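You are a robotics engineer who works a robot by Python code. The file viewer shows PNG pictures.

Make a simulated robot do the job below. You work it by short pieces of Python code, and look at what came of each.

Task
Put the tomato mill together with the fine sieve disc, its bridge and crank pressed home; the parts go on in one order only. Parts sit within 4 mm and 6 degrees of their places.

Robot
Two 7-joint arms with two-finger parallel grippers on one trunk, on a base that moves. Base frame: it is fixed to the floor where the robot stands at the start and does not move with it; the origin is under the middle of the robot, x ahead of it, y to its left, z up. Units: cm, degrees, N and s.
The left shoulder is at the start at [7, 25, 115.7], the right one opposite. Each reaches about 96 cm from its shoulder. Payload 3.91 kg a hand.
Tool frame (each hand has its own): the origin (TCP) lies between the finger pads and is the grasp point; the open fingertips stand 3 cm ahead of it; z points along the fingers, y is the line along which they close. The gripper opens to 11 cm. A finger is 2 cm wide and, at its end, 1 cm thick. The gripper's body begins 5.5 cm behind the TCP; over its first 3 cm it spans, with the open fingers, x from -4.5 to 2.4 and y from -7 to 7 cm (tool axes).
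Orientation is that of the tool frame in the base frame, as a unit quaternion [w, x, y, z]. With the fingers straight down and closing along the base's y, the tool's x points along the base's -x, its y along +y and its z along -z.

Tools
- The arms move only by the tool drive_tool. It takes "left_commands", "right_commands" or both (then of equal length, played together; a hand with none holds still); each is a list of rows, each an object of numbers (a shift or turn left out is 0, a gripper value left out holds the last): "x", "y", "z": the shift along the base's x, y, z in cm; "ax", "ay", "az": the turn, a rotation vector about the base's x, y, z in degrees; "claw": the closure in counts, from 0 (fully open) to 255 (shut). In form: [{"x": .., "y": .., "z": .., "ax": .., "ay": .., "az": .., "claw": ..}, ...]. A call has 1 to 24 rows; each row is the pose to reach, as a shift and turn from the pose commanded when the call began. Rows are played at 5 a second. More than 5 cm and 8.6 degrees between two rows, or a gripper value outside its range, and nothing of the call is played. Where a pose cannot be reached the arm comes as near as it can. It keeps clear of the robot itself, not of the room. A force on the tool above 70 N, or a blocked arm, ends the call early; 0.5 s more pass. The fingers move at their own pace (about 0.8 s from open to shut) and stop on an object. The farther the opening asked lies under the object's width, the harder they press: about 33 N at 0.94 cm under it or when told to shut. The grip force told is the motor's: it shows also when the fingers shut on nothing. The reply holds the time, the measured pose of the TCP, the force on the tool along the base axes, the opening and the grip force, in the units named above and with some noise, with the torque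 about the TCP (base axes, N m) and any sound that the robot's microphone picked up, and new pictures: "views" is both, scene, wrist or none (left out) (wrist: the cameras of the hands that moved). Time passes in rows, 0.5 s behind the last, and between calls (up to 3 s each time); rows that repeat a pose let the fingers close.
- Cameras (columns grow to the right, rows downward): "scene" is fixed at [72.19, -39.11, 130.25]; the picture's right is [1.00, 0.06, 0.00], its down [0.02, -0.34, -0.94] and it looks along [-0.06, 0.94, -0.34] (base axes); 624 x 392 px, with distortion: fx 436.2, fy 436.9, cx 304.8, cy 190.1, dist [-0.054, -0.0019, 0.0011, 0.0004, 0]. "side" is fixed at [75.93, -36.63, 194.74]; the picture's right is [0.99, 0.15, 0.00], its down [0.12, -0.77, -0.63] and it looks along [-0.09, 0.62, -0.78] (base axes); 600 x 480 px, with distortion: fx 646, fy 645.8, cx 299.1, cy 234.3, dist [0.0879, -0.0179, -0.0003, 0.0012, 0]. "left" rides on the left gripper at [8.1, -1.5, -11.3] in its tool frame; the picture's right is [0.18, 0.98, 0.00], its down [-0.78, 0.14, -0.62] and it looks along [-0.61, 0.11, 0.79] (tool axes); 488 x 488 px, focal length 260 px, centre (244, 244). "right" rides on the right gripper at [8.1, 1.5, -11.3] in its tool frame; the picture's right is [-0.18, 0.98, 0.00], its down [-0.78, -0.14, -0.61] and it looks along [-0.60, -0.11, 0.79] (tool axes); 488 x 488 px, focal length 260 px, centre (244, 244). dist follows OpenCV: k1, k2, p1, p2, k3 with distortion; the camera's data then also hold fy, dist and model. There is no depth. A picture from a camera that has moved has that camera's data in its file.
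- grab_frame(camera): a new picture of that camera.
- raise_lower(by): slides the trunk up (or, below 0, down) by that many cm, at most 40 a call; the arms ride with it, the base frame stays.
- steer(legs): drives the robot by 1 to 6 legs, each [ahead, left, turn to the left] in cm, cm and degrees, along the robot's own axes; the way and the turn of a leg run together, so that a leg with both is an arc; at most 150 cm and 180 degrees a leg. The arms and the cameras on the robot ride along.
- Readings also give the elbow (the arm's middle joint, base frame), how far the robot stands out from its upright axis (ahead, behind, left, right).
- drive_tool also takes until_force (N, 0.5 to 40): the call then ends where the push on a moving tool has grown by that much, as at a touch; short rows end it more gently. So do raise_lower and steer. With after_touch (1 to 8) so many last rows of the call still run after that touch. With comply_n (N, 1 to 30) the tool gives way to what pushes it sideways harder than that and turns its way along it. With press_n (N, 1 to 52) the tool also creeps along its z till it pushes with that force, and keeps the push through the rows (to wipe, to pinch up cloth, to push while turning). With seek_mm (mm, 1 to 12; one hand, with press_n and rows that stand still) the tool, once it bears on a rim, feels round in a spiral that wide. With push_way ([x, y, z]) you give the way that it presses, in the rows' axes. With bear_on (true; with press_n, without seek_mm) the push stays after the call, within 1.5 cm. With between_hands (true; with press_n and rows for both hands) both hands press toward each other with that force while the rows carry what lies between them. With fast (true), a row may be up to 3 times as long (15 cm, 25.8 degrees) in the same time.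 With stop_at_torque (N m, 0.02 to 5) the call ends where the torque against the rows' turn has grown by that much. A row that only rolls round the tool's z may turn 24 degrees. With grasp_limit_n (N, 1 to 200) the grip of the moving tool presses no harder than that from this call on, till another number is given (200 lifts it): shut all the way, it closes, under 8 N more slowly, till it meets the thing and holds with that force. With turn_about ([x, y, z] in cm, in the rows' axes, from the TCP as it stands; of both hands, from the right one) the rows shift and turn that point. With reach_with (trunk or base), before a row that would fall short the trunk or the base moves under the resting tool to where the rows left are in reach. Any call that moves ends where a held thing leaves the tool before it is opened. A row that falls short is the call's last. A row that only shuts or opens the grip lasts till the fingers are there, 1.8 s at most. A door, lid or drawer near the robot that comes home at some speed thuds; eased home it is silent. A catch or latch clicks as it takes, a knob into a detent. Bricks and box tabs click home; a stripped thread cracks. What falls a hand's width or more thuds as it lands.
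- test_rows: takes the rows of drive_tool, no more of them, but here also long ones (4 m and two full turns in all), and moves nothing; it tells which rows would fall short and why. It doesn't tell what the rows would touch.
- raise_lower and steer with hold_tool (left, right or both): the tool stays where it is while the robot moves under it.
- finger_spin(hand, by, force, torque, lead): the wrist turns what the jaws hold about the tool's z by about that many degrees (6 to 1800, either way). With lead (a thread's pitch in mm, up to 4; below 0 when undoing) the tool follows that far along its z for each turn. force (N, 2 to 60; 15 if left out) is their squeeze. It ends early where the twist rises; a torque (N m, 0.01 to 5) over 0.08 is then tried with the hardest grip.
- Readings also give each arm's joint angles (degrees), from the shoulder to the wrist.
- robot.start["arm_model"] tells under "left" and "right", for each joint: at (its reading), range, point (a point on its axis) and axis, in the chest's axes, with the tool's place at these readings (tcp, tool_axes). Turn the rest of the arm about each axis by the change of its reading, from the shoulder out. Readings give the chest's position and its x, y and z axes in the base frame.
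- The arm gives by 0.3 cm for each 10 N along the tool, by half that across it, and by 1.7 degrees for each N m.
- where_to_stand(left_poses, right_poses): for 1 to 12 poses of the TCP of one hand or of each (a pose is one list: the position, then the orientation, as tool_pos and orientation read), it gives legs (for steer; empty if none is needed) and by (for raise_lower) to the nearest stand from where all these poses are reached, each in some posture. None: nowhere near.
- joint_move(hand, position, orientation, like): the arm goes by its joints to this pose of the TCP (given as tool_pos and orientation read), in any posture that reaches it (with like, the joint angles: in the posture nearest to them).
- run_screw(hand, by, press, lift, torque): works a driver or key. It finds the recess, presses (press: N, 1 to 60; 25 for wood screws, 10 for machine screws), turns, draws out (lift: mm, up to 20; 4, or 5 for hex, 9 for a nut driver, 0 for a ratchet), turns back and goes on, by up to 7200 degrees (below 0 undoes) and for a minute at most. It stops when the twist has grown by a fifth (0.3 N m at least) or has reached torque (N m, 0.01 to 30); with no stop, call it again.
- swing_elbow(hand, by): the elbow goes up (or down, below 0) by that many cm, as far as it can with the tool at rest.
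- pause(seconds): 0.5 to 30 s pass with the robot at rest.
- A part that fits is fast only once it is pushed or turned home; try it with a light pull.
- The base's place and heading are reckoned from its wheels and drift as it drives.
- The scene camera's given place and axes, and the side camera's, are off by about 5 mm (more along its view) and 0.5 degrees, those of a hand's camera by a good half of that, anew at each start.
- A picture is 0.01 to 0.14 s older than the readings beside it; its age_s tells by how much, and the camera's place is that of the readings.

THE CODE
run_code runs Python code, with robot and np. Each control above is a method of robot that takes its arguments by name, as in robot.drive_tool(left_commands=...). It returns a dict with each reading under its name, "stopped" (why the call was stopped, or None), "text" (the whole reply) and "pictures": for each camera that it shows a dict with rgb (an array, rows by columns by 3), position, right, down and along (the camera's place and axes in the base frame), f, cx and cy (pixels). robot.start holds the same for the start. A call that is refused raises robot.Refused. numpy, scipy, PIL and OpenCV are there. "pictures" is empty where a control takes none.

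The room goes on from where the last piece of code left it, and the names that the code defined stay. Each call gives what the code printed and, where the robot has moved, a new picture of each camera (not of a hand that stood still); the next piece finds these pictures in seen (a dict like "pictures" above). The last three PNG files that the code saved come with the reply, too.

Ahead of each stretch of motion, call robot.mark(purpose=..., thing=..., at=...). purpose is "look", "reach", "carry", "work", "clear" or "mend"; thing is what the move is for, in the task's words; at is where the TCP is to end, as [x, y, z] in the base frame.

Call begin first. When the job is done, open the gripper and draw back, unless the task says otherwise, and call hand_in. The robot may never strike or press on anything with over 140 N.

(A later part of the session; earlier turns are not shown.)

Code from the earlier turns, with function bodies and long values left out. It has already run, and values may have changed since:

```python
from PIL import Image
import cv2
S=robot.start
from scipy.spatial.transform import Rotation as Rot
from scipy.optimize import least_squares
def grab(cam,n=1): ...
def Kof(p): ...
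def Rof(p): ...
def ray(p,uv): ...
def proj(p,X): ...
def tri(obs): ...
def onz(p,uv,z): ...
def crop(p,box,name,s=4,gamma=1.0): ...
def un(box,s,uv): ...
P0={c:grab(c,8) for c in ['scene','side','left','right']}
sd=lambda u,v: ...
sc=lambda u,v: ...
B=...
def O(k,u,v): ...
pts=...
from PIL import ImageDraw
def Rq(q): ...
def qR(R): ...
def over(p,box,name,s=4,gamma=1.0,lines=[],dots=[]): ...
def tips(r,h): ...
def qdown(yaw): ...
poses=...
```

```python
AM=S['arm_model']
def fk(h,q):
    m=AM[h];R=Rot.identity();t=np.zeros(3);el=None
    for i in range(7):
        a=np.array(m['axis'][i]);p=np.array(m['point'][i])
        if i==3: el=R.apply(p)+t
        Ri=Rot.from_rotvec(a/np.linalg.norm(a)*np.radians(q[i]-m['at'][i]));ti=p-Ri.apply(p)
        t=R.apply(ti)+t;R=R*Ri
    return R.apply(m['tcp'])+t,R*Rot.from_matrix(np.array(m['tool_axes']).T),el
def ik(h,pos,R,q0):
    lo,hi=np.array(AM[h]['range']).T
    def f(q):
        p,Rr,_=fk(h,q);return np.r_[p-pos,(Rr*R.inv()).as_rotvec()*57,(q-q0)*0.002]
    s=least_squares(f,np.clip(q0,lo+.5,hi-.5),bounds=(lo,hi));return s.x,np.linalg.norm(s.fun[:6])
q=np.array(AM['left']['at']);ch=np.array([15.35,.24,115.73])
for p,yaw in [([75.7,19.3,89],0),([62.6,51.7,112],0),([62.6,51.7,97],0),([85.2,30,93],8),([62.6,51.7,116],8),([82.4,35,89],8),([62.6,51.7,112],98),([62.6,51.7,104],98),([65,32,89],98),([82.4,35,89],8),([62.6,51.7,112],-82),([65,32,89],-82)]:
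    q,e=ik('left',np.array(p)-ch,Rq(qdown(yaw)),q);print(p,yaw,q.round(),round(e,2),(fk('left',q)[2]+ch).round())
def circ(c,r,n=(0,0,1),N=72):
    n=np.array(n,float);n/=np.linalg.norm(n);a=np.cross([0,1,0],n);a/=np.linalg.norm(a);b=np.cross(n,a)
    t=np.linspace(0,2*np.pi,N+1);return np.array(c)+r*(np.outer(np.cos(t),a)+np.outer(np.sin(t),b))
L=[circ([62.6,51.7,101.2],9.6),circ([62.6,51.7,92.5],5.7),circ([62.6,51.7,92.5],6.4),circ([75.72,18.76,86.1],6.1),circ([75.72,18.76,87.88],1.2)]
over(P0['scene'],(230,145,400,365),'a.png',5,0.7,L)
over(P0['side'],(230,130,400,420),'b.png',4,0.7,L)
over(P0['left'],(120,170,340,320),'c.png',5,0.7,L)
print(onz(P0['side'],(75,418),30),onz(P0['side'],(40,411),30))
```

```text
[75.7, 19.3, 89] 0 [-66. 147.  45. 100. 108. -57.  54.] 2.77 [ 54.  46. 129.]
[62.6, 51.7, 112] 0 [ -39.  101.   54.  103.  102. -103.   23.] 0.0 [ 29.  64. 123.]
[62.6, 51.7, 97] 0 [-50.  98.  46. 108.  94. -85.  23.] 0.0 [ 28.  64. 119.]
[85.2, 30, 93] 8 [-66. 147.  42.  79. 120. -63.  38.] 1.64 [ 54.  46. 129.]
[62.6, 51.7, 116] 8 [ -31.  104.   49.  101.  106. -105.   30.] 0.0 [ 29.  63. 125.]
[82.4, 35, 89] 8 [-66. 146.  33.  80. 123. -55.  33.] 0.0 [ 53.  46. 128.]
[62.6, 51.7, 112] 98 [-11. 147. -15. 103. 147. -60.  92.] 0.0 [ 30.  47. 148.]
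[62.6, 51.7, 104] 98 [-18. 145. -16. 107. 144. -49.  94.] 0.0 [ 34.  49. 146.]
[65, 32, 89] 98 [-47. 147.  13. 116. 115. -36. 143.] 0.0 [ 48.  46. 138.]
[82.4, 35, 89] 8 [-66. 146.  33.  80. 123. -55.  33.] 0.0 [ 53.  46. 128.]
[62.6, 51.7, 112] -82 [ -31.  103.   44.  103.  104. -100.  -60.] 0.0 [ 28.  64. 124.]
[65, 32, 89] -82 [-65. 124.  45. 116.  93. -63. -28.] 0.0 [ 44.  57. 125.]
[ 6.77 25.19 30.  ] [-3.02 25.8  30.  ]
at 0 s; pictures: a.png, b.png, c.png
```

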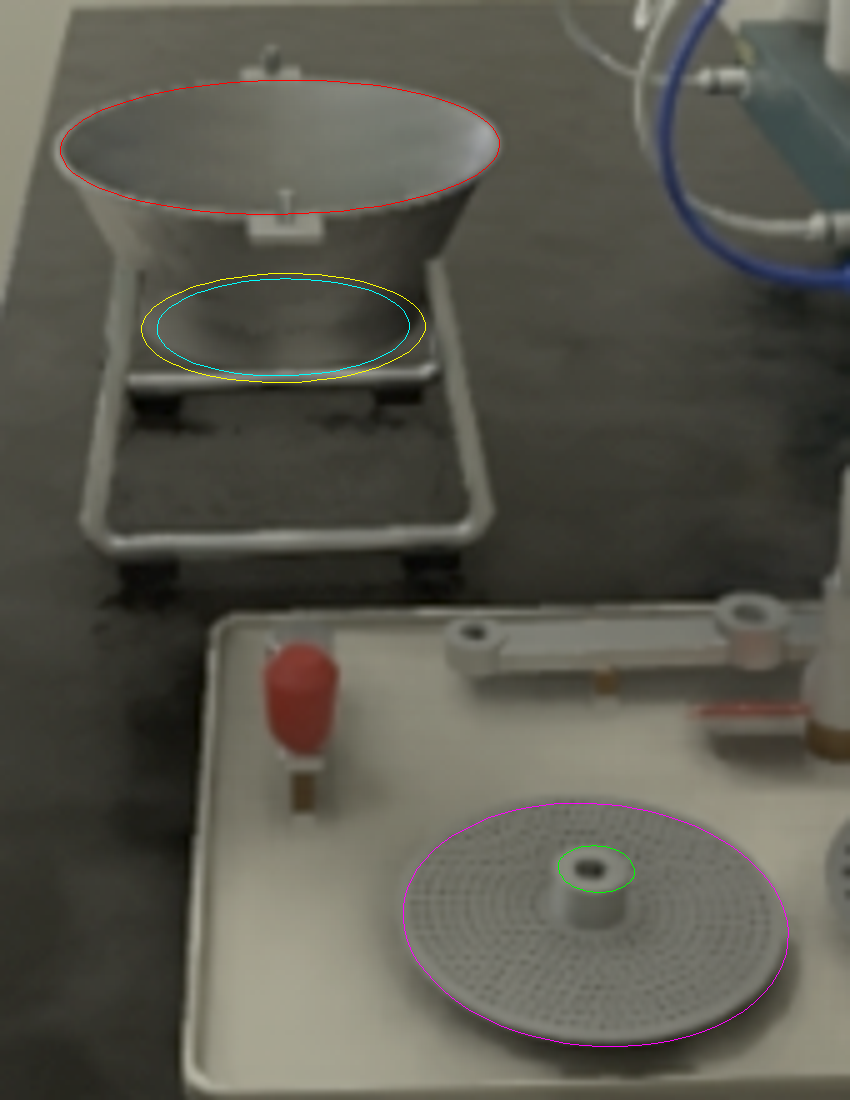

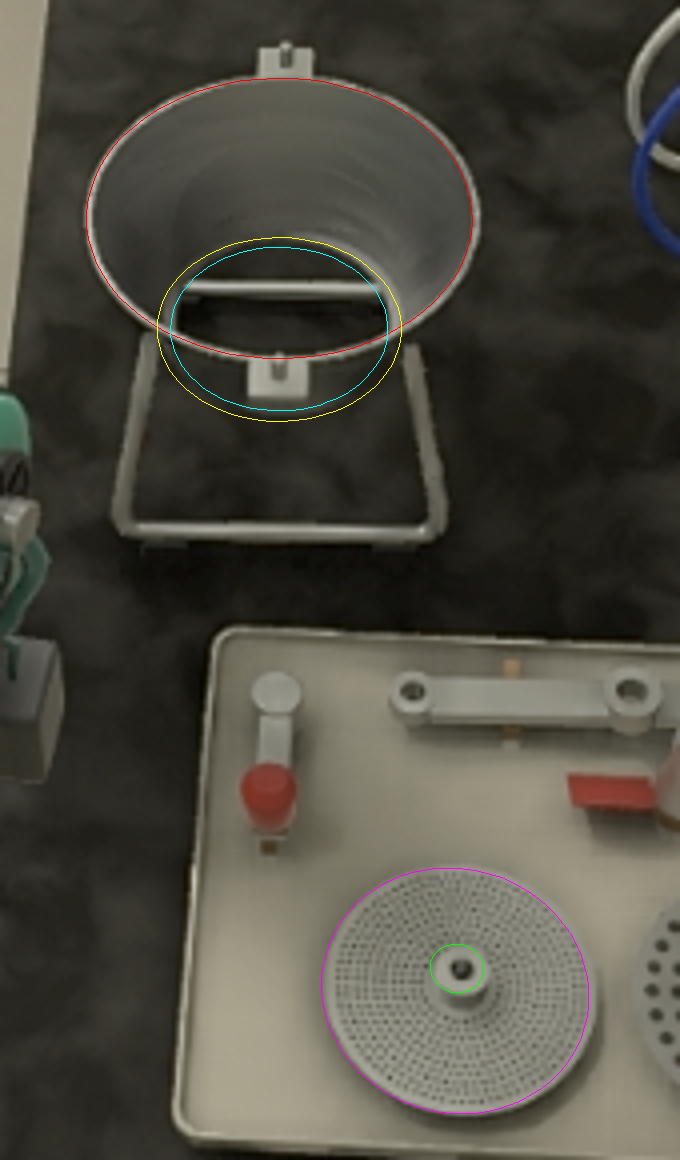

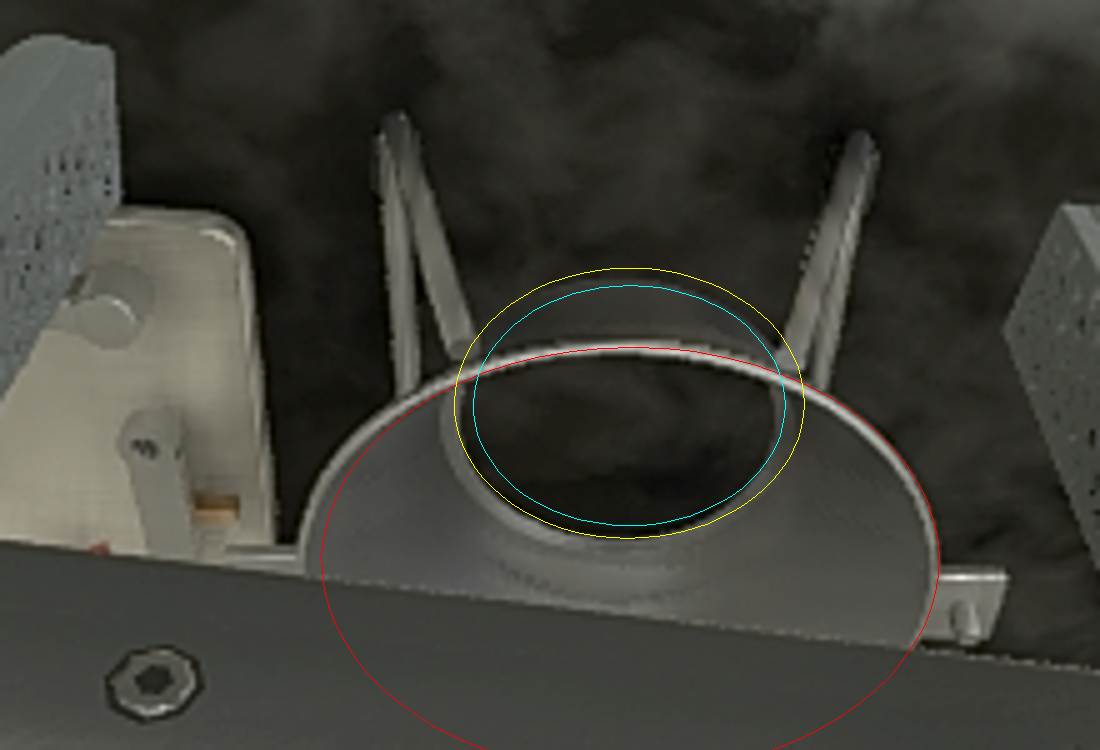

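```python
def ik(h,pos,R,q0):
    lo,hi=np.array(AM[h]['range']).T;q=np.array(q0,float)
    def f(q):
        p,Rr,_=fk(h,q);return np.r_[p-pos,(Rr*R.inv()).as_rotvec()*57]
    for i in range(60):
        e=f(q);J=np.array([(f(q+np.eye(7)[k]*.01)-e)/.01 for k in range(7)]).T
        dq=-J.T@np.linalg.solve(J@J.T+1e-3*np.eye(6),e);dq*=min(1,8/max(1e-9,abs(dq).max()));q=np.clip(q+dq,lo,hi)
        if np.linalg.norm(e)<1e-3:break
    return q,np.linalg.norm(f(q))
for ch in ([15.35,.24,115.73],[14.35,8,115.73]):
  ch=np.array(ch);q=np.array([75,35,-65,85,90,-85,70.])
  for p,yaw in [([75.7,19.3,100],8),([75.7,19.3,89],8),([62.6,51.7,112],8),([62.6,51.7,97],8),([85.2,30,93],8),([62.6,51.7,114],8),([82.4,35,89],8),([62.6,51.7,112],98),([62.6,51.7,104],98),([65,32,89],98),([82.4,35,89],8),([62.6,51.7,112],-82),([65,32,89],-82)]:
    q,e=ik('left',np.array(p)-ch,Rq(qdown(yaw)),q);print(p,yaw,q.round(),round(e,2),(fk('left',q)[2]+ch).round())
  print()
print(robot.test_rows(left_commands=[dict(x=20,y=-20,z=-5),dict(x=30,y=-15,z=-25)])['text'])
```

```text
[75.7, 19.3, 100] 8 [  81.   39.  -73.   97.   85. -102.   65.] 0.0 [ 54.  49. 112.]
[75.7, 19.3, 89] 8 [ 73.  39. -78.  96.  77. -93.  63.] 0.0 [ 53.  49. 107.]
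[62.6, 51.7, 112] 8 [  87.   80.  -64.  103.   95. -113.   33.] 0.0 [ 31.  64. 116.]
[62.6, 51.7, 97] 8 [ 74.  84. -73. 108.  89. -92.  32.] 0.0 [ 28.  65. 115.]
[85.2, 30, 93] 8 [ 78.  40. -76.  75.  80. -94.  42.] 0.0 [ 53.  49. 110.]
[62.6, 51.7, 114] 8 [  92.   79.  -66.  102.   96. -115.   33.] 0.17 [ 31.  64. 117.]
[82.4, 35, 89] 8 [ 75.  47. -79.  80.  80. -89.  40.] 0.0 [ 50.  53. 109.]
[62.6, 51.7, 112] 98 [  89.   80.  -66.  103.   96. -113.  123.] 0.0 [ 31.  64. 117.]
[62.6, 51.7, 104] 98 [  82.   83.  -71.  107.   93. -101.  122.] 0.0 [ 29.  65. 116.]
[65, 32, 89] 98 [ 71.  63. -80. 116.  80. -87. 150.] 0.0 [ 41.  60. 110.]
[82.4, 35, 89] 8 [ 78.  47. -83.  80.  82. -87.  40.] 0.0 [ 50.  53. 110.]
[62.6, 51.7, 112] -82 [  95.   80.  -73.  103.   96. -111.  -58.] 0.0 [ 31.  64. 117.]
[65, 32, 89] -82 [ 77.  64. -87. 116.  81. -85. -30.] 0.0 [ 41.  60. 112.]

[75.7, 19.3, 100] 8 [  83.   29.  -75.   92.   84. -101.   70.] 0.0 [ 57.  50. 112.]
[75.7, 19.3, 89] 8 [ 74.  29. -80.  91.  77. -93.  68.] 0.0 [ 56.  50. 107.]
[62.6, 51.7, 112] 8 [  89.   73.  -65.  109.   98. -113.   45.] 0.0 [ 34.  71. 116.]
[62.6, 51.7, 97] 8 [ 75.  77. -73. 113.  88. -94.  43.] 0.0 [ 31.  71. 114.]
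[85.2, 30, 93] 8 [ 79.  32. -77.  73.  79. -94.  48.] 0.0 [ 56.  52. 110.]
[62.6, 51.7, 114] 8 [  91.   72.  -65.  107.   99. -115.   45.] 0.01 [ 35.  70. 117.]
[82.4, 35, 89] 8 [ 75.  39. -78.  79.  78. -90.  47.] 0.0 [ 52.  57. 108.]
[62.6, 51.7, 112] 98 [  88.   73.  -64.  109.   98. -113.  135.] 0.0 [ 34.  71. 116.]
[62.6, 51.7, 104] 98 [  80.   76.  -68.  112.   93. -103.  134.] 0.0 [ 32.  71. 115.]
[65, 32, 89] 98 [ 70.  53. -78. 115.  78. -91. 159.] 0.0 [ 45.  63. 107.]
[82.4, 35, 89] 8 [ 78.  40. -82.  79.  81. -88.  47.] 0.0 [ 52.  57. 109.]
[62.6, 51.7, 112] -82 [  94.   74.  -71.  109.   99. -111.  -45.] 0.0 [ 34.  71. 117.]
[65, 32, 89] -82 [ 76.  53. -85. 115.  80. -88. -20.] 0.0 [ 46.  64. 110.]

left hand would fall short: row 2 (row 2: joint 1, 2 at its end (1 is at the shoulder); short by 1.2 cm and 0.0 degrees; another posture of the arm reaches the last pose; with reach_with the robot looks for a place from which the rows are in reach)
at 0 s; pictures: scene, side
```

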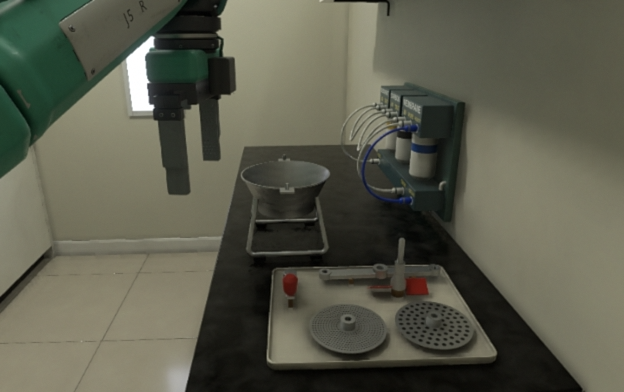

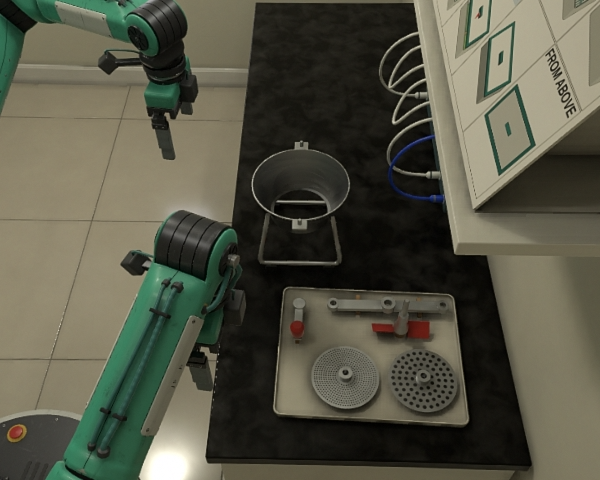

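```python
robot.mark(purpose='reach',thing='fine sieve disc',at=[75.7,19.2,89.4])
r=robot.steer(legs=[[14,10,0]],hold_tool='right');print(r['text'])
P1={c:grab(c,6) for c in ['scene','side','left','right']};R1=r
crop(P1['left'],(60,40,400,330),'a.png',4,0.7)
```

```text
clock: 4.2
left_tool_pos: [54.3, 57.35, 118.04]
left_orientation: [0.0, 0.0, 1.0, 0.0]
left_force: [0.1, -0.6, 0.1]
left_moment: [0.0, 0.02, 0.0]
left_finger_gap: 11.0
left_finger_force: 0.1
left_joint angles: [6.5, 109.4, 14.4, 113.8, 116.6, -100.4, 27.6]
left_elbow: [21.11, 72.48, 129.41]
right_tool_pos: [57.24, 5.85, 118.73]
right_orientation: [-0.001, 0.0, 1.0, -0.001]
right_force: [0.6, 0.2, 0.9]
right_moment: [0.0, -0.03, -0.02]
right_finger_gap: 10.98
right_finger_force: 0.1
right_joint angles: [97.1, 20.5, -62.1, 110.5, 108.4, -115.5, 95.9]
right_elbow: [58.35, -27.66, 121.11]
trunk travel left (down, up): [-59.2, 34.8]
robot x, y, heading: [13.72, 10.04, -0.1]
stands out: [51.8, 29.0, 71.0, 44.8]
chest position: [13.97, 9.95, 115.62]
chest axes: [[1.0, -0.0003, -0.0028], [0.0003, 1.0, -0.0013], [0.0028, 0.0013, 1.0]]
at 4 s; pictures: scene, right, left, side, a.png
```

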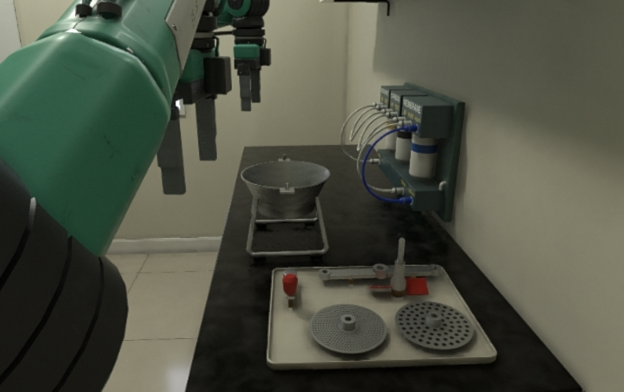

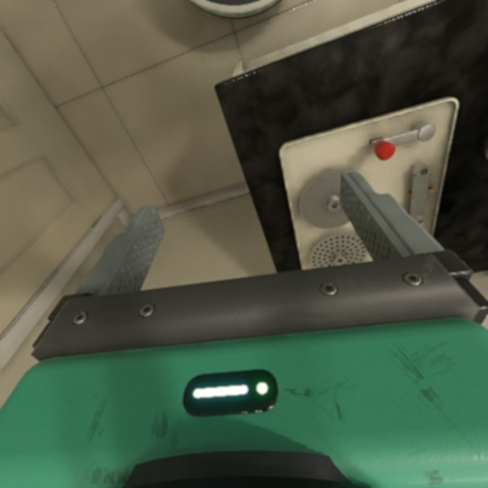

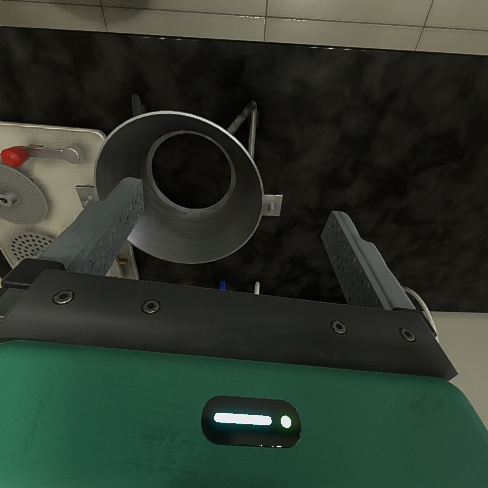

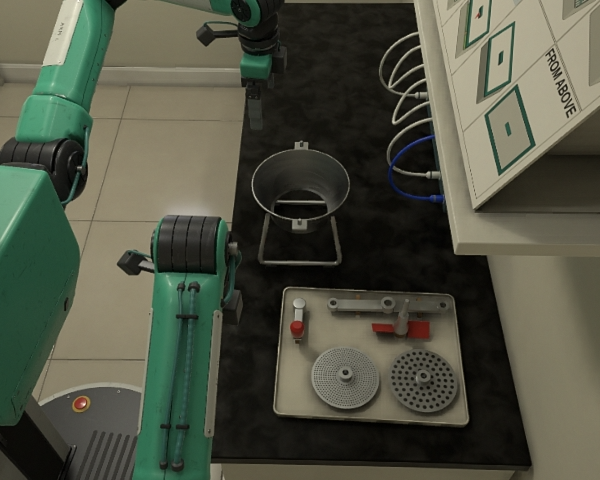

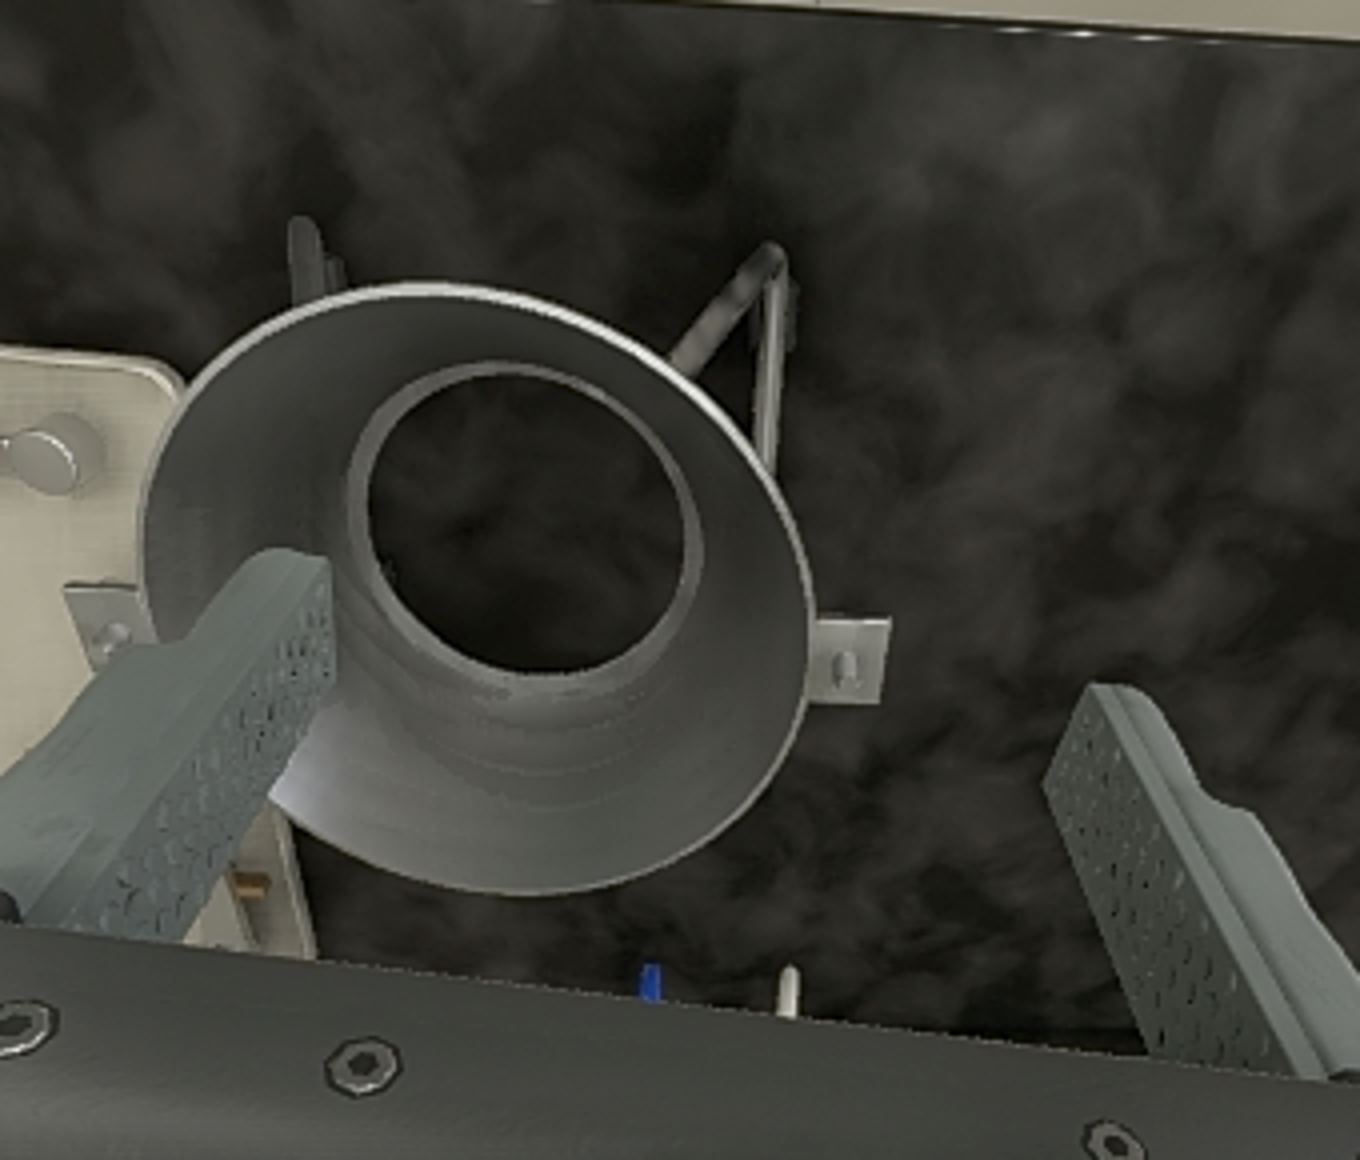

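```python
ch=np.array(r['chest position']);q0=np.array(r['left_joint angles'])
for seed in ([90,50,-65,110,100,-110,60],[70,50,-45,110,110,-110,60],[60,55,-25,110,130,-100,60]):
  for tgt in ([67,35,112],):
    q1,e=ik('left',np.array(tgt)-ch,Rq(qdown(0)),seed);print(q1.round(),e)
    for s in np.linspace(0,1,9):
        p,R,el=fk('left',q0+(q1-q0)*s);print((p+ch).round(1),R.apply([0,0,1]).round(2),(el+ch).round())
print(robot.test_rows(left_commands=[dict(x=12.7,y=-22,z=-6),dict(x=21.4,y=-38,z=-18),dict(x=21.4,y=-38,z=-29)])['text'])
```

```text
[  90.   49.  -67.  107.   98. -112.   60.] 1.880929255975596e-06
[ 53.9  57.1 118.3] [ 0.  0. -1.] [ 21.  72. 130.]
[ 53.5  59.2 115.6] [ 0.01 -0.09 -1.  ] [ 20.  74. 124.]
[ 54.3  59.3 112.6] [ 0.02 -0.18 -0.98] [ 21.  75. 119.]
[ 56.1  57.7 110.1] [ 0.   -0.25 -0.97] [ 24.  75. 115.]
[ 58.6  54.5 108.4] [-0.02 -0.29 -0.96] [ 28.  74. 112.]
[ 61.3  50.1 107.8] [-0.04 -0.28 -0.96] [ 33.  72. 110.]
[ 63.8  45.1 108.4] [-0.06 -0.23 -0.97] [ 39.  70. 111.]
[ 65.7  39.9 109.9] [-0.05 -0.14 -0.99] [ 44.  67. 113.]
[ 67.  35. 112.] [ 0. -0. -1.] [ 48.  64. 117.]
[  87.   48.  -62.  107.   96. -115.   61.] 0.0007564464515558011
[ 53.9  57.1 118.3] [ 0.  0. -1.] [ 21.  72. 130.]
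[ 53.5  59.2 115.6] [ 0.01 -0.09 -1.  ] [ 20.  74. 124.]
[ 54.3  59.4 112.7] [ 0.01 -0.17 -0.98] [ 21.  75. 119.]
[ 56.   57.9 110.1] [-0.   -0.24 -0.97] [ 24.  75. 114.]
[ 58.5  54.8 108.4] [-0.02 -0.27 -0.96] [ 28.  74. 111.]
[ 61.2  50.5 107.8] [-0.05 -0.27 -0.96] [ 33.  72. 109.]
[ 63.7  45.5 108.3] [-0.06 -0.22 -0.97] [ 39.  70. 110.]
[ 65.7  40.2 109.8] [-0.05 -0.13 -0.99] [ 44.  67. 112.]
[ 67.  35. 112.] [ 0. -0. -1.] [ 49.  63. 115.]
[  87.   48.  -62.  107.   96. -115.   61.] 0.000711336738287266
[ 53.9  57.1 118.3] [ 0.  0. -1.] [ 21.  72. 130.]
[ 53.5  59.2 115.6] [ 0.01 -0.09 -1.  ] [ 20.  74. 124.]
[ 54.3  59.4 112.7] [ 0.01 -0.17 -0.98] [ 21.  75. 119.]
[ 56.   57.9 110.1] [-0.   -0.24 -0.97] [ 24.  75. 114.]
[ 58.5  54.8 108.4] [-0.02 -0.27 -0.96] [ 28.  74. 111.]
[ 61.2  50.5 107.8] [-0.05 -0.27 -0.96] [ 33.  72. 109.]
[ 63.7  45.5 108.3] [-0.06 -0.22 -0.97] [ 39.  70. 110.]
[ 65.7  40.2 109.8] [-0.05 -0.13 -0.99] [ 44.  67. 112.]
[ 67.  35. 112.] [ 0. -0. -1.] [ 49.  63. 115.]
left hand would fall short: row 2, 3 (row 2: joint 1, 2 at its end (1 is at the shoulder); short by 7.3 cm and 0.0 degrees; another posture of the arm reaches the last pose; with reach_with the robot looks for a place from which the rows are in reach)
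at 4 s; pictures: scene, side
```

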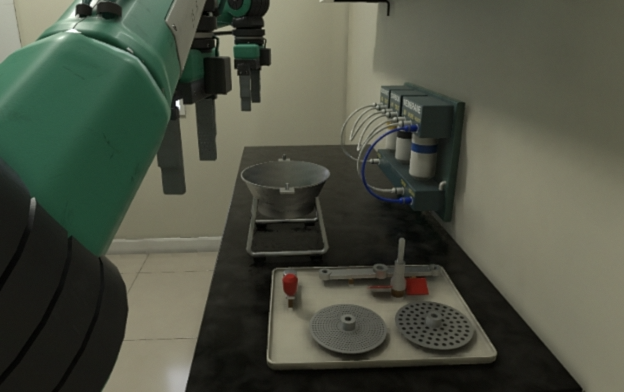

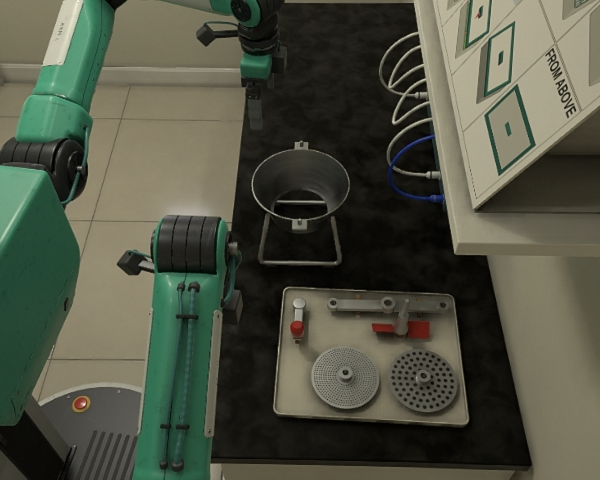

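```python
tgt=[68,34,115.5]
q1,e=ik('left',np.array(tgt)-ch,Rq(qdown(0)),[100,50,-70,107,102,-112,62]);print(q1.round(),e)
zs=[]
for s in np.linspace(0,1,17):
    p,R,el=fk('left',q0+(q1-q0)*s);zs.append((R.apply([[0,6.5,3],[0,-6.5,3]])+p+ch)[:,2].min())
print(np.round(zs,1))
assert min(zs)>104.5
r=robot.joint_move(hand='left',position=tgt,orientation=qdown(0),like=list(q1));print(r['text'])
P2={c:grab(c,6) for c in ['scene','side','left']};R2=r
crop(P2['left'],(100,0,488,320),'a.png',4,0.8)
```

```text
[  98.   47.  -72.  103.  102. -112.   60.] 6.471649713787445e-08
[115.3 113.8 112.1 110.4 108.7 107.2 105.9 105.  104.5 104.3 104.5 105.1
 106.  107.3 108.8 110.5 112.5]
Traceback (most recent call last):
  File "code9", line 8, in <module>
    assert min(zs)>104.5
           ^^^^^^^^^^^^^
AssertionError
at 4 s; pictures: none, as the robot has not moved
```

```python
tgt=[68,34,117]
q1,e=ik('left',np.array(tgt)-ch,Rq(qdown(0)),[102,50,-70,107,102,-112,62]);print(q1.round(),e)
zs=[]
for s in np.linspace(0,1,17):
    p,R,el=fk('left',q0+(q1-q0)*s);zs.append((R.apply([[0,6.5,3],[0,-6.5,3]])+p+ch)[:,2].min())
print(np.round(zs,1))
assert min(zs)>104.5
r=robot.joint_move(hand='left',position=tgt,orientation=[float(x) for x in qdown(0)],like=[float(x) for x in q1]);print(r['text'])
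P2={c:grab(c,6) for c in ['scene','side','left']};R2=r
crop(P2['left'],(100,0,488,320),'a.png',4,0.8)
```

```text
[ 100.   46.  -72.  102.  103. -113.   60.] 8.330009389485081e-08
[115.3 113.8 112.2 110.5 108.9 107.4 106.3 105.4 105.  104.9 105.2 105.9
 107.  108.4 110.  111.9 114. ]
clock: 9.3
left_tool_pos: [68.08, 34.03, 116.95]
left_orientation: [0.0, 0.0, 1.0, 0.001]
left_force: [-0.3, 0.5, -0.4]
left_moment: [0.02, -0.02, 0.01]
left_finger_gap: 11.0
left_finger_force: 0.0
left_joint angles: [101.2, 46.5, -73.3, 102.8, 103.8, -112.2, 60.2]
left_elbow: [48.98, 62.61, 121.78]
right_tool_pos: [57.27, 5.85, 118.71]
right_orientation: [-0.001, 0.0, 1.0, -0.001]
right_force: [1.2, 0.7, 0.6]
right_moment: [0.05, -0.02, 0.0]
right_finger_gap: 10.98
right_finger_force: 0.0
right_joint angles: [97.4, 20.4, -62.2, 110.6, 108.5, -115.4, 96.1]
right_elbow: [58.22, -27.44, 121.45]
trunk travel left (down, up): [-59.2, 34.8]
robot x, y, heading: [13.71, 10.03, -0.1]
stands out: [59.8, 29.0, 60.8, 44.8]
chest position: [14.18, 9.95, 115.61]
chest axes: [[1.0, -0.0004, -0.004], [0.0004, 1.0, -0.0008], [0.004, 0.0008, 1.0]]
at 9 s; pictures: scene, left, side, a.png
```

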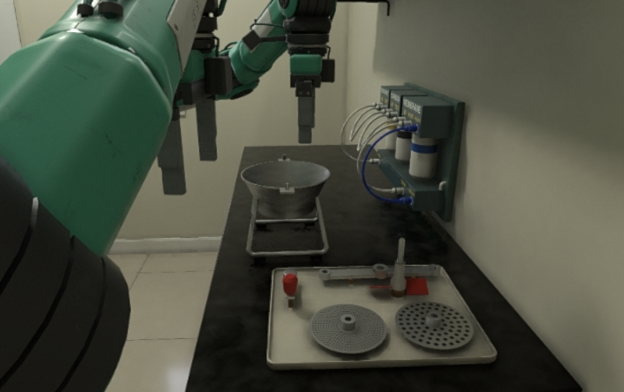

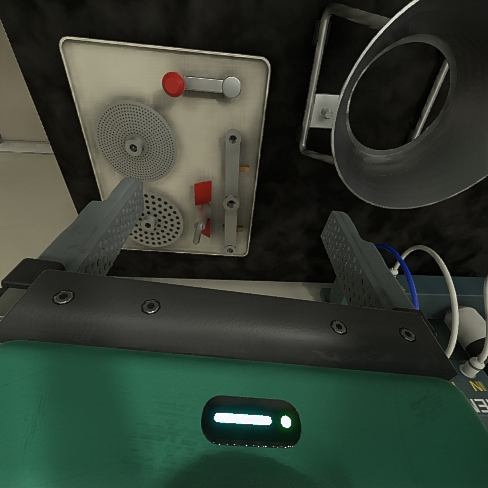

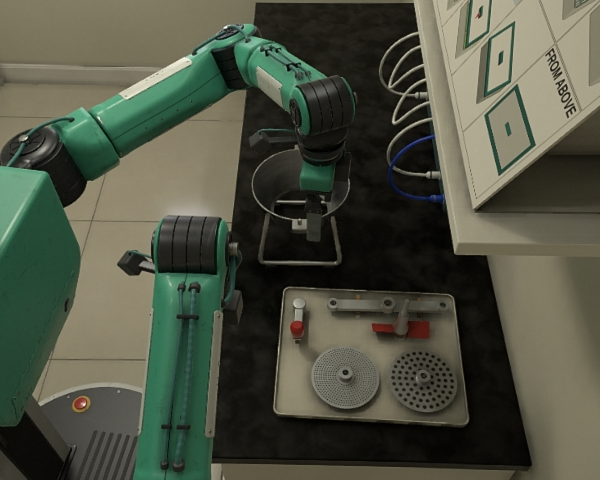

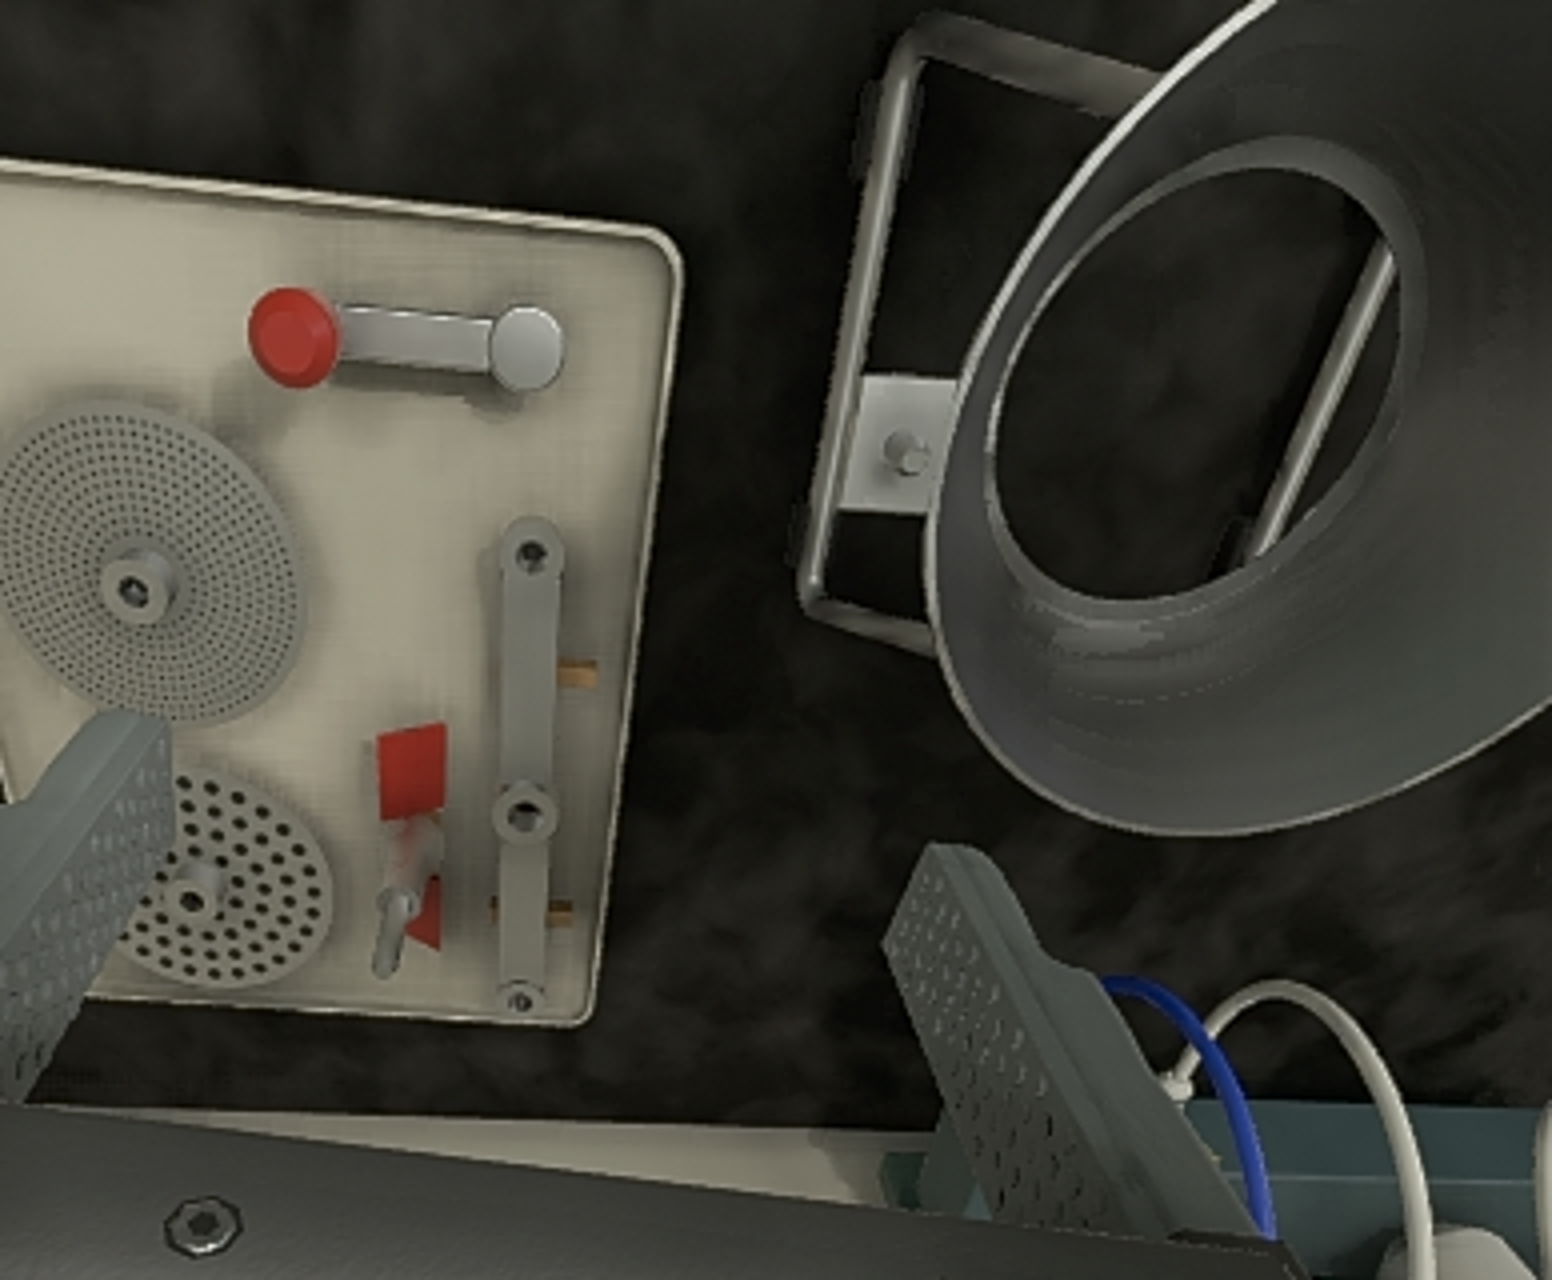

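```python
from scipy.interpolate import PchipInterpolator
from scipy.spatial.transform import Slerp
CMD={'p':np.array([68,34,117.]),'R':Rq(qdown(0))}
def Rdown(yaw): return Rq(qdown(yaw))
def mkrows(way,R1=None,claw=None,step=3.5,astep=7.0,rspan=(0,1),nmin=2,hold=0,ease=True):
    p0=CMD['p'];R0=CMD['R'];R1=R0 if R1 is None else R1
    W=np.vstack([p0]+[np.array(w,float) for w in way]);d=np.r_[0,np.cumsum(np.maximum(1e-4,np.linalg.norm(np.diff(W,axis=0),axis=1)))]
    f=PchipInterpolator(d/d[-1],W);rv=np.degrees((R1*R0.inv()).as_rotvec())
    for n in range(nmin,60):
        t=np.linspace(0,1,n+1);s=t-0.6*np.sin(2*np.pi*t)/(2*np.pi) if ease else t
        Pp=f(s);a=np.clip((t-rspan[0])/(rspan[1]-rspan[0]),0,1)
        if np.linalg.norm(np.diff(Pp,axis=0),axis=1).max()<=step and np.diff(a).max()*np.linalg.norm(rv)<=astep:break
    rows=[]
    for p,k in zip(Pp[1:],a[1:]):
        w=dict(zip(['x','y','z','ax','ay','az'],[float(x) for x in np.r_[p-p0,rv*k]]))
        if claw is not None:w['claw']=claw
        rows.append(w)
    return rows+[rows[-1]]*hold,W[-1],R1
def show(r):
    print({k[5:]:r[k] for k in r if k.startswith('left_') and 'elbow' not in k},'stopped:',r['stopped'])
    for l in r['text'].split('\n'):
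        if not l.startswith(('left_','right_','trunk travel','robot x','stands out','chest')):print(l)
def go(way,R1=None,claw=None,step=3.5,astep=7.0,rspan=(0,1),nmin=2,hold=0,ease=True,**kw):
    rows,p,R=mkrows(way,R1,claw,step,astep,rspan,nmin,hold,ease)
    r=robot.drive_tool(left_commands=rows,**kw)
    if r['stopped'] or 'press_n' in kw or 'comply_n' in kw: CMD['p']=np.array(r['left_tool_pos']);CMD['R']=Rq(r['left_orientation'])
    else: CMD['p']=p;CMD['R']=R
    show(r);return r
def snap(n=6): return {c:grab(c,n) for c in ['scene','side','left']}
r=go([[75.7,19.2,97]],Rdown(8),claw=128)
P3=snap();R3=r
crop(P3['left'],(100,20,440,320),'a.png',4,0.8)
```

```text
{'tool_pos': [75.61, 19.07, 96.86], 'orientation': [-0.001, -0.068, 0.998, 0.003], 'force': [0.4, -0.7, 0.4], 'moment': [0.01, 0.0, -0.03], 'finger_gap': 5.42, 'finger_force': 0.1, 'joint angles': [91.4, 27.2, -90.9, 91.2, 91.0, -89.8, 71.7]} stopped: None
clock: 12.6
left joints allow a turn about the tool's z of: [240.0, -100.0]
at 13 s; pictures: scene, left, side, a.png
```

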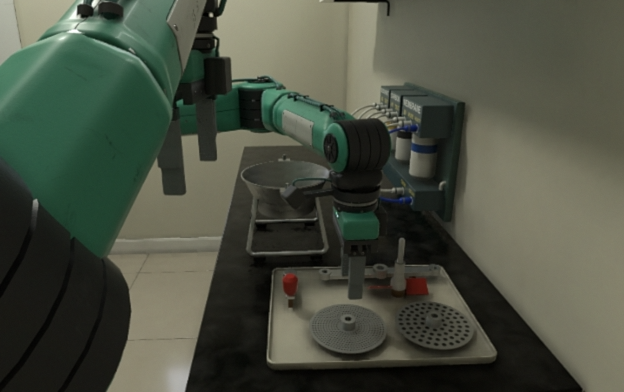

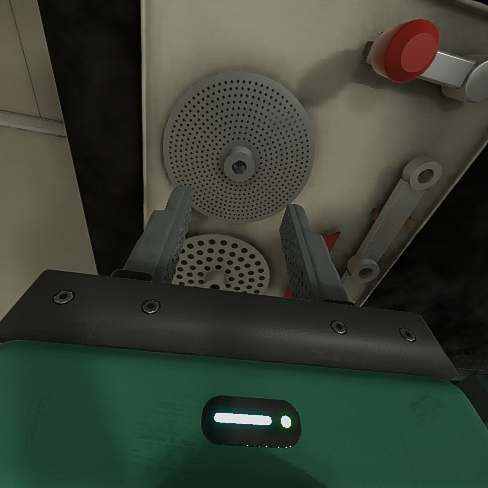

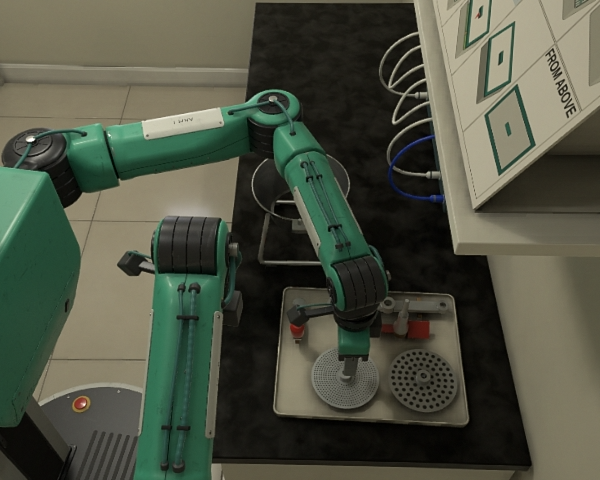

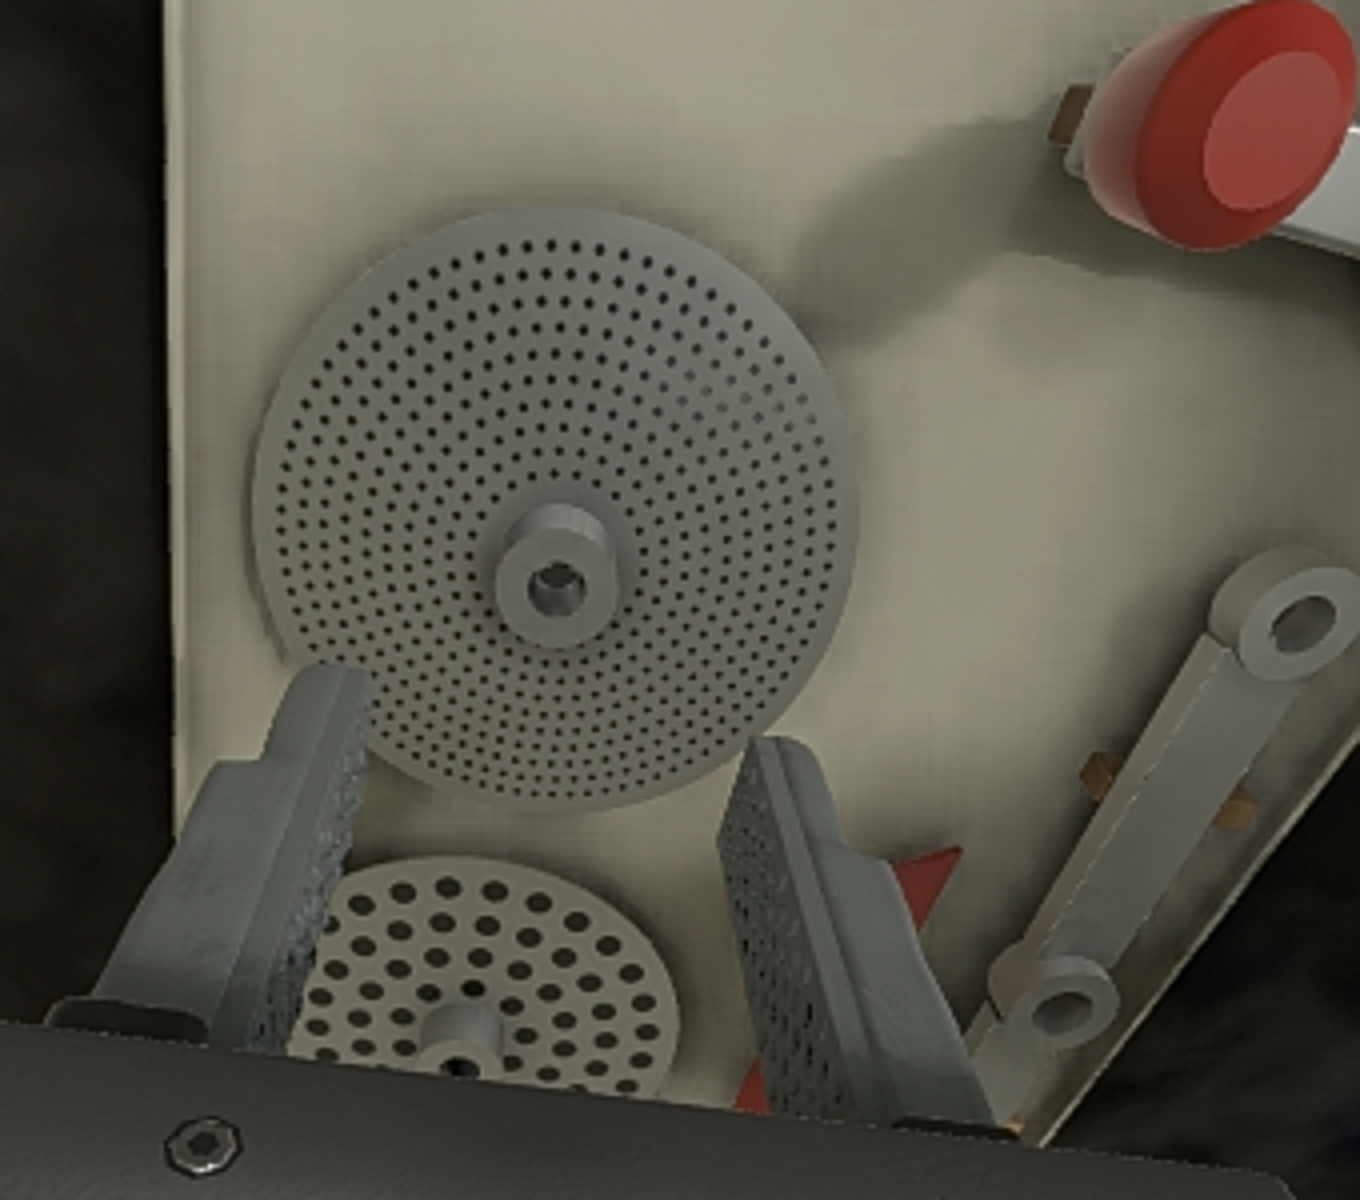

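```python
print(R3['left_elbow'],R3['chest position'])
def multi(items,name,s=8,gamma=0.7,half=20,cols=4):
    # items: (picture, (u,v)); tiles with a cross at uv
    tiles=[]
    for p,uv in items:
        a=p.get('flt',p['rgb']).astype(np.float32);a=255*(a/255)**gamma
        n=2*half*s;M=np.array([[1/s,0,uv[0]-half],[0,1/s,uv[1]-half]])
        t=cv2.warpAffine(a,M,(n,n),flags=cv2.INTER_CUBIC|cv2.WARP_INVERSE_MAP);t=np.clip(t,0,255).astype(np.uint8)
        c=n//2;cv2.line(t,(c-5,c),(c+5,c),(255,0,0),1);cv2.line(t,(c,c-5),(c,c+5),(255,0,0),1);t[:1]=255;t[:,:1]=255;tiles.append(t)
    while len(tiles)%cols:tiles.append(tiles[0]*0)
    Image.fromarray(np.vstack([np.hstack(tiles[i:i+cols]) for i in range(0,len(tiles),cols)])).save(name)
u1=lambda u,v:un((60,40),4,(u,v));u2=lambda u,v:un((100,0),4,(u,v));u3=lambda u,v:un((100,20),4,(u,v))
FC=[(P1['left'],u1(329,559),1,-1,11.0),(P1['left'],u1(336,678),-1,-1,11.0),(P1['left'],u1(1090,684),1,1,11.0),(P1['left'],u1(1043,786),-1,1,11.0),
(P3['left'],u3(367,670),1,-1,5.42),(P3['left'],u3(366,778),-1,-1,5.42),(P3['left'],u3(752,737),1,1,5.42),(P3['left'],u3(718,843),-1,1,5.42)]
multi([f[:2] for f in FC],'a.png')
for P,R in ((P1,R1),(P2,R2),(P3,R3)):
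    Rt=Rq(R['left_orientation']);print(Rt.inv().apply(P['left']['position']-np.array(R['left_tool_pos'])).round(3),Rt.inv().apply(Rof(P['left'])).round(4).tolist())
```

```text
[56.96, 51.19, 116.59] [14.06, 9.84, 115.5]
[  8.08  -1.51 -11.21] [[0.1785, 0.9839, -0.0004], [-0.7764, 0.1406, -0.6144], [-0.6044, 0.11, 0.789]]
[  8.02   -1.547 -11.443] [[0.1797, 0.9837, 0.0019], [-0.7773, 0.1431, -0.6127], [-0.603, 0.1086, 0.7903]]
[  8.141  -1.462 -11.466] [[0.1766, 0.9843, 0.0038], [-0.7755, 0.1416, -0.6152], [-0.6061, 0.1057, 0.7883]]
at 13 s; pictures: a.png
```

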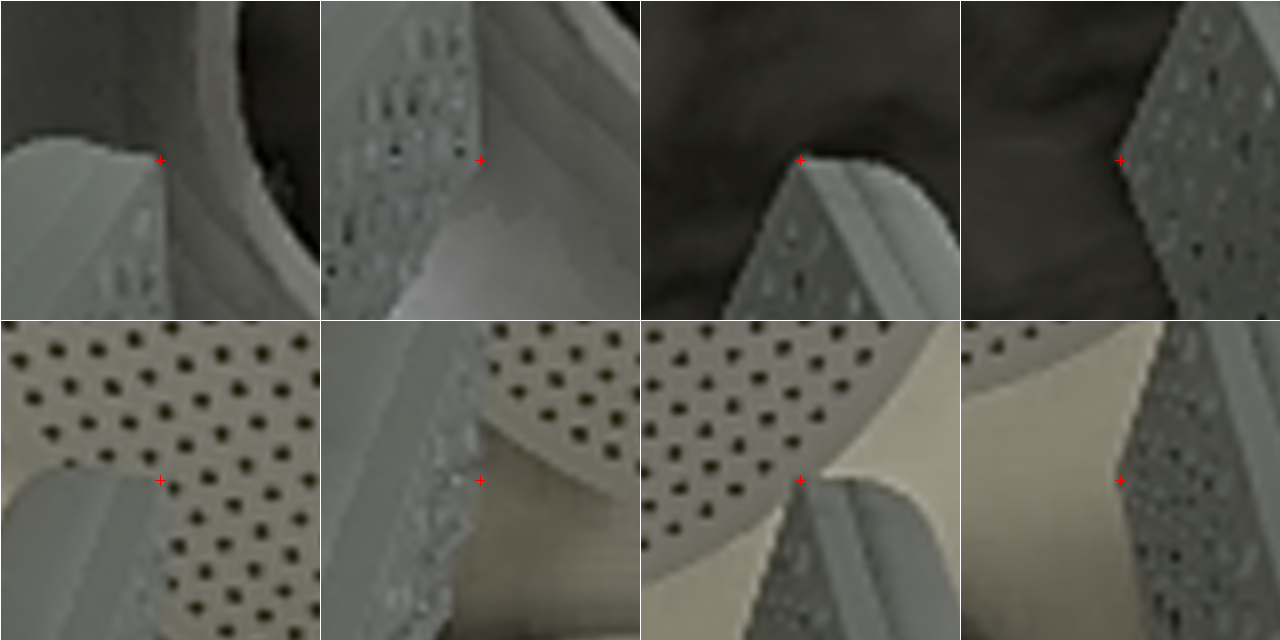

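```python
for i in range(6):
    p=robot.grab_frame(camera='left')['pictures']['left'];print(p['position'],p['right'],p['along'])
print(P3['left']['position'],seen['left']['position'])
OBS={'fine':[(P2['left'],u2(133,592)),(P3['left'],u3(556.5,588))],
'bL':[(P2['left'],u2(531,555)),(P3['left'],u3(1303,624))],
'bM':[(P2['left'],u2(524,815)),(P3['left'],u3(1062,1012))],
'bR':[(P2['left'],u2(520,1002))],
'cap':[(P2['left'],u2(527,348)),(P1['left'],u1(44,462))],
'knob':[(P2['left'],u2(291,338)),(P3['left'],u3(1273,131))],
'coarse':[(P2['left'],u2(191,901))],
'tabN1':[(P2['left'],u2(862,377)),(P1['left'],u1(65,586))],
'tabN2':[(P2['left'],u2(840,509))],
'tabF1':[(P1['left'],u1(891,619))],'tabF2':[(P1['left'],u1(880,703))],
'pinN':[(P2['left'],u2(912,459)),(P1['left'],u1(105,648))],'pinF':[(P1['left'],u1(848,680))],
'shaft':[(P2['left'],u2(385,968))]}
multi([o for v in OBS.values() for o in v],'a.png',s=8,half=14,cols=6)
multi([(P0[c],uv) for v in pts.values() for c,uv in v if c in('side','scene')],'b.png',s=10,half=10,cols=7)
```

```text
[ 67.77  16.45 108.33] [-0.3085  0.9513  0.0025] [ 0.5842  0.1915 -0.7886]
[ 67.77  16.45 108.33] [-0.3085  0.9513  0.0025] [ 0.5842  0.1915 -0.7886]
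[ 67.77  16.45 108.33] [-0.3085  0.9513  0.0025] [ 0.5842  0.1915 -0.7886]
[ 67.77  16.45 108.33] [-0.3085  0.9513  0.0025] [ 0.5842  0.1915 -0.7886]
[ 67.77  16.45 108.33] [-0.3085  0.9513  0.0025] [ 0.5842  0.1915 -0.7886]
[ 67.77  16.45 108.33] [-0.3085  0.9513  0.0025] [ 0.5842  0.1915 -0.7886]
[ 67.77  16.45 108.33] [ 67.77  16.45 108.33]
at 13 s; pictures: a.png, b.png
```

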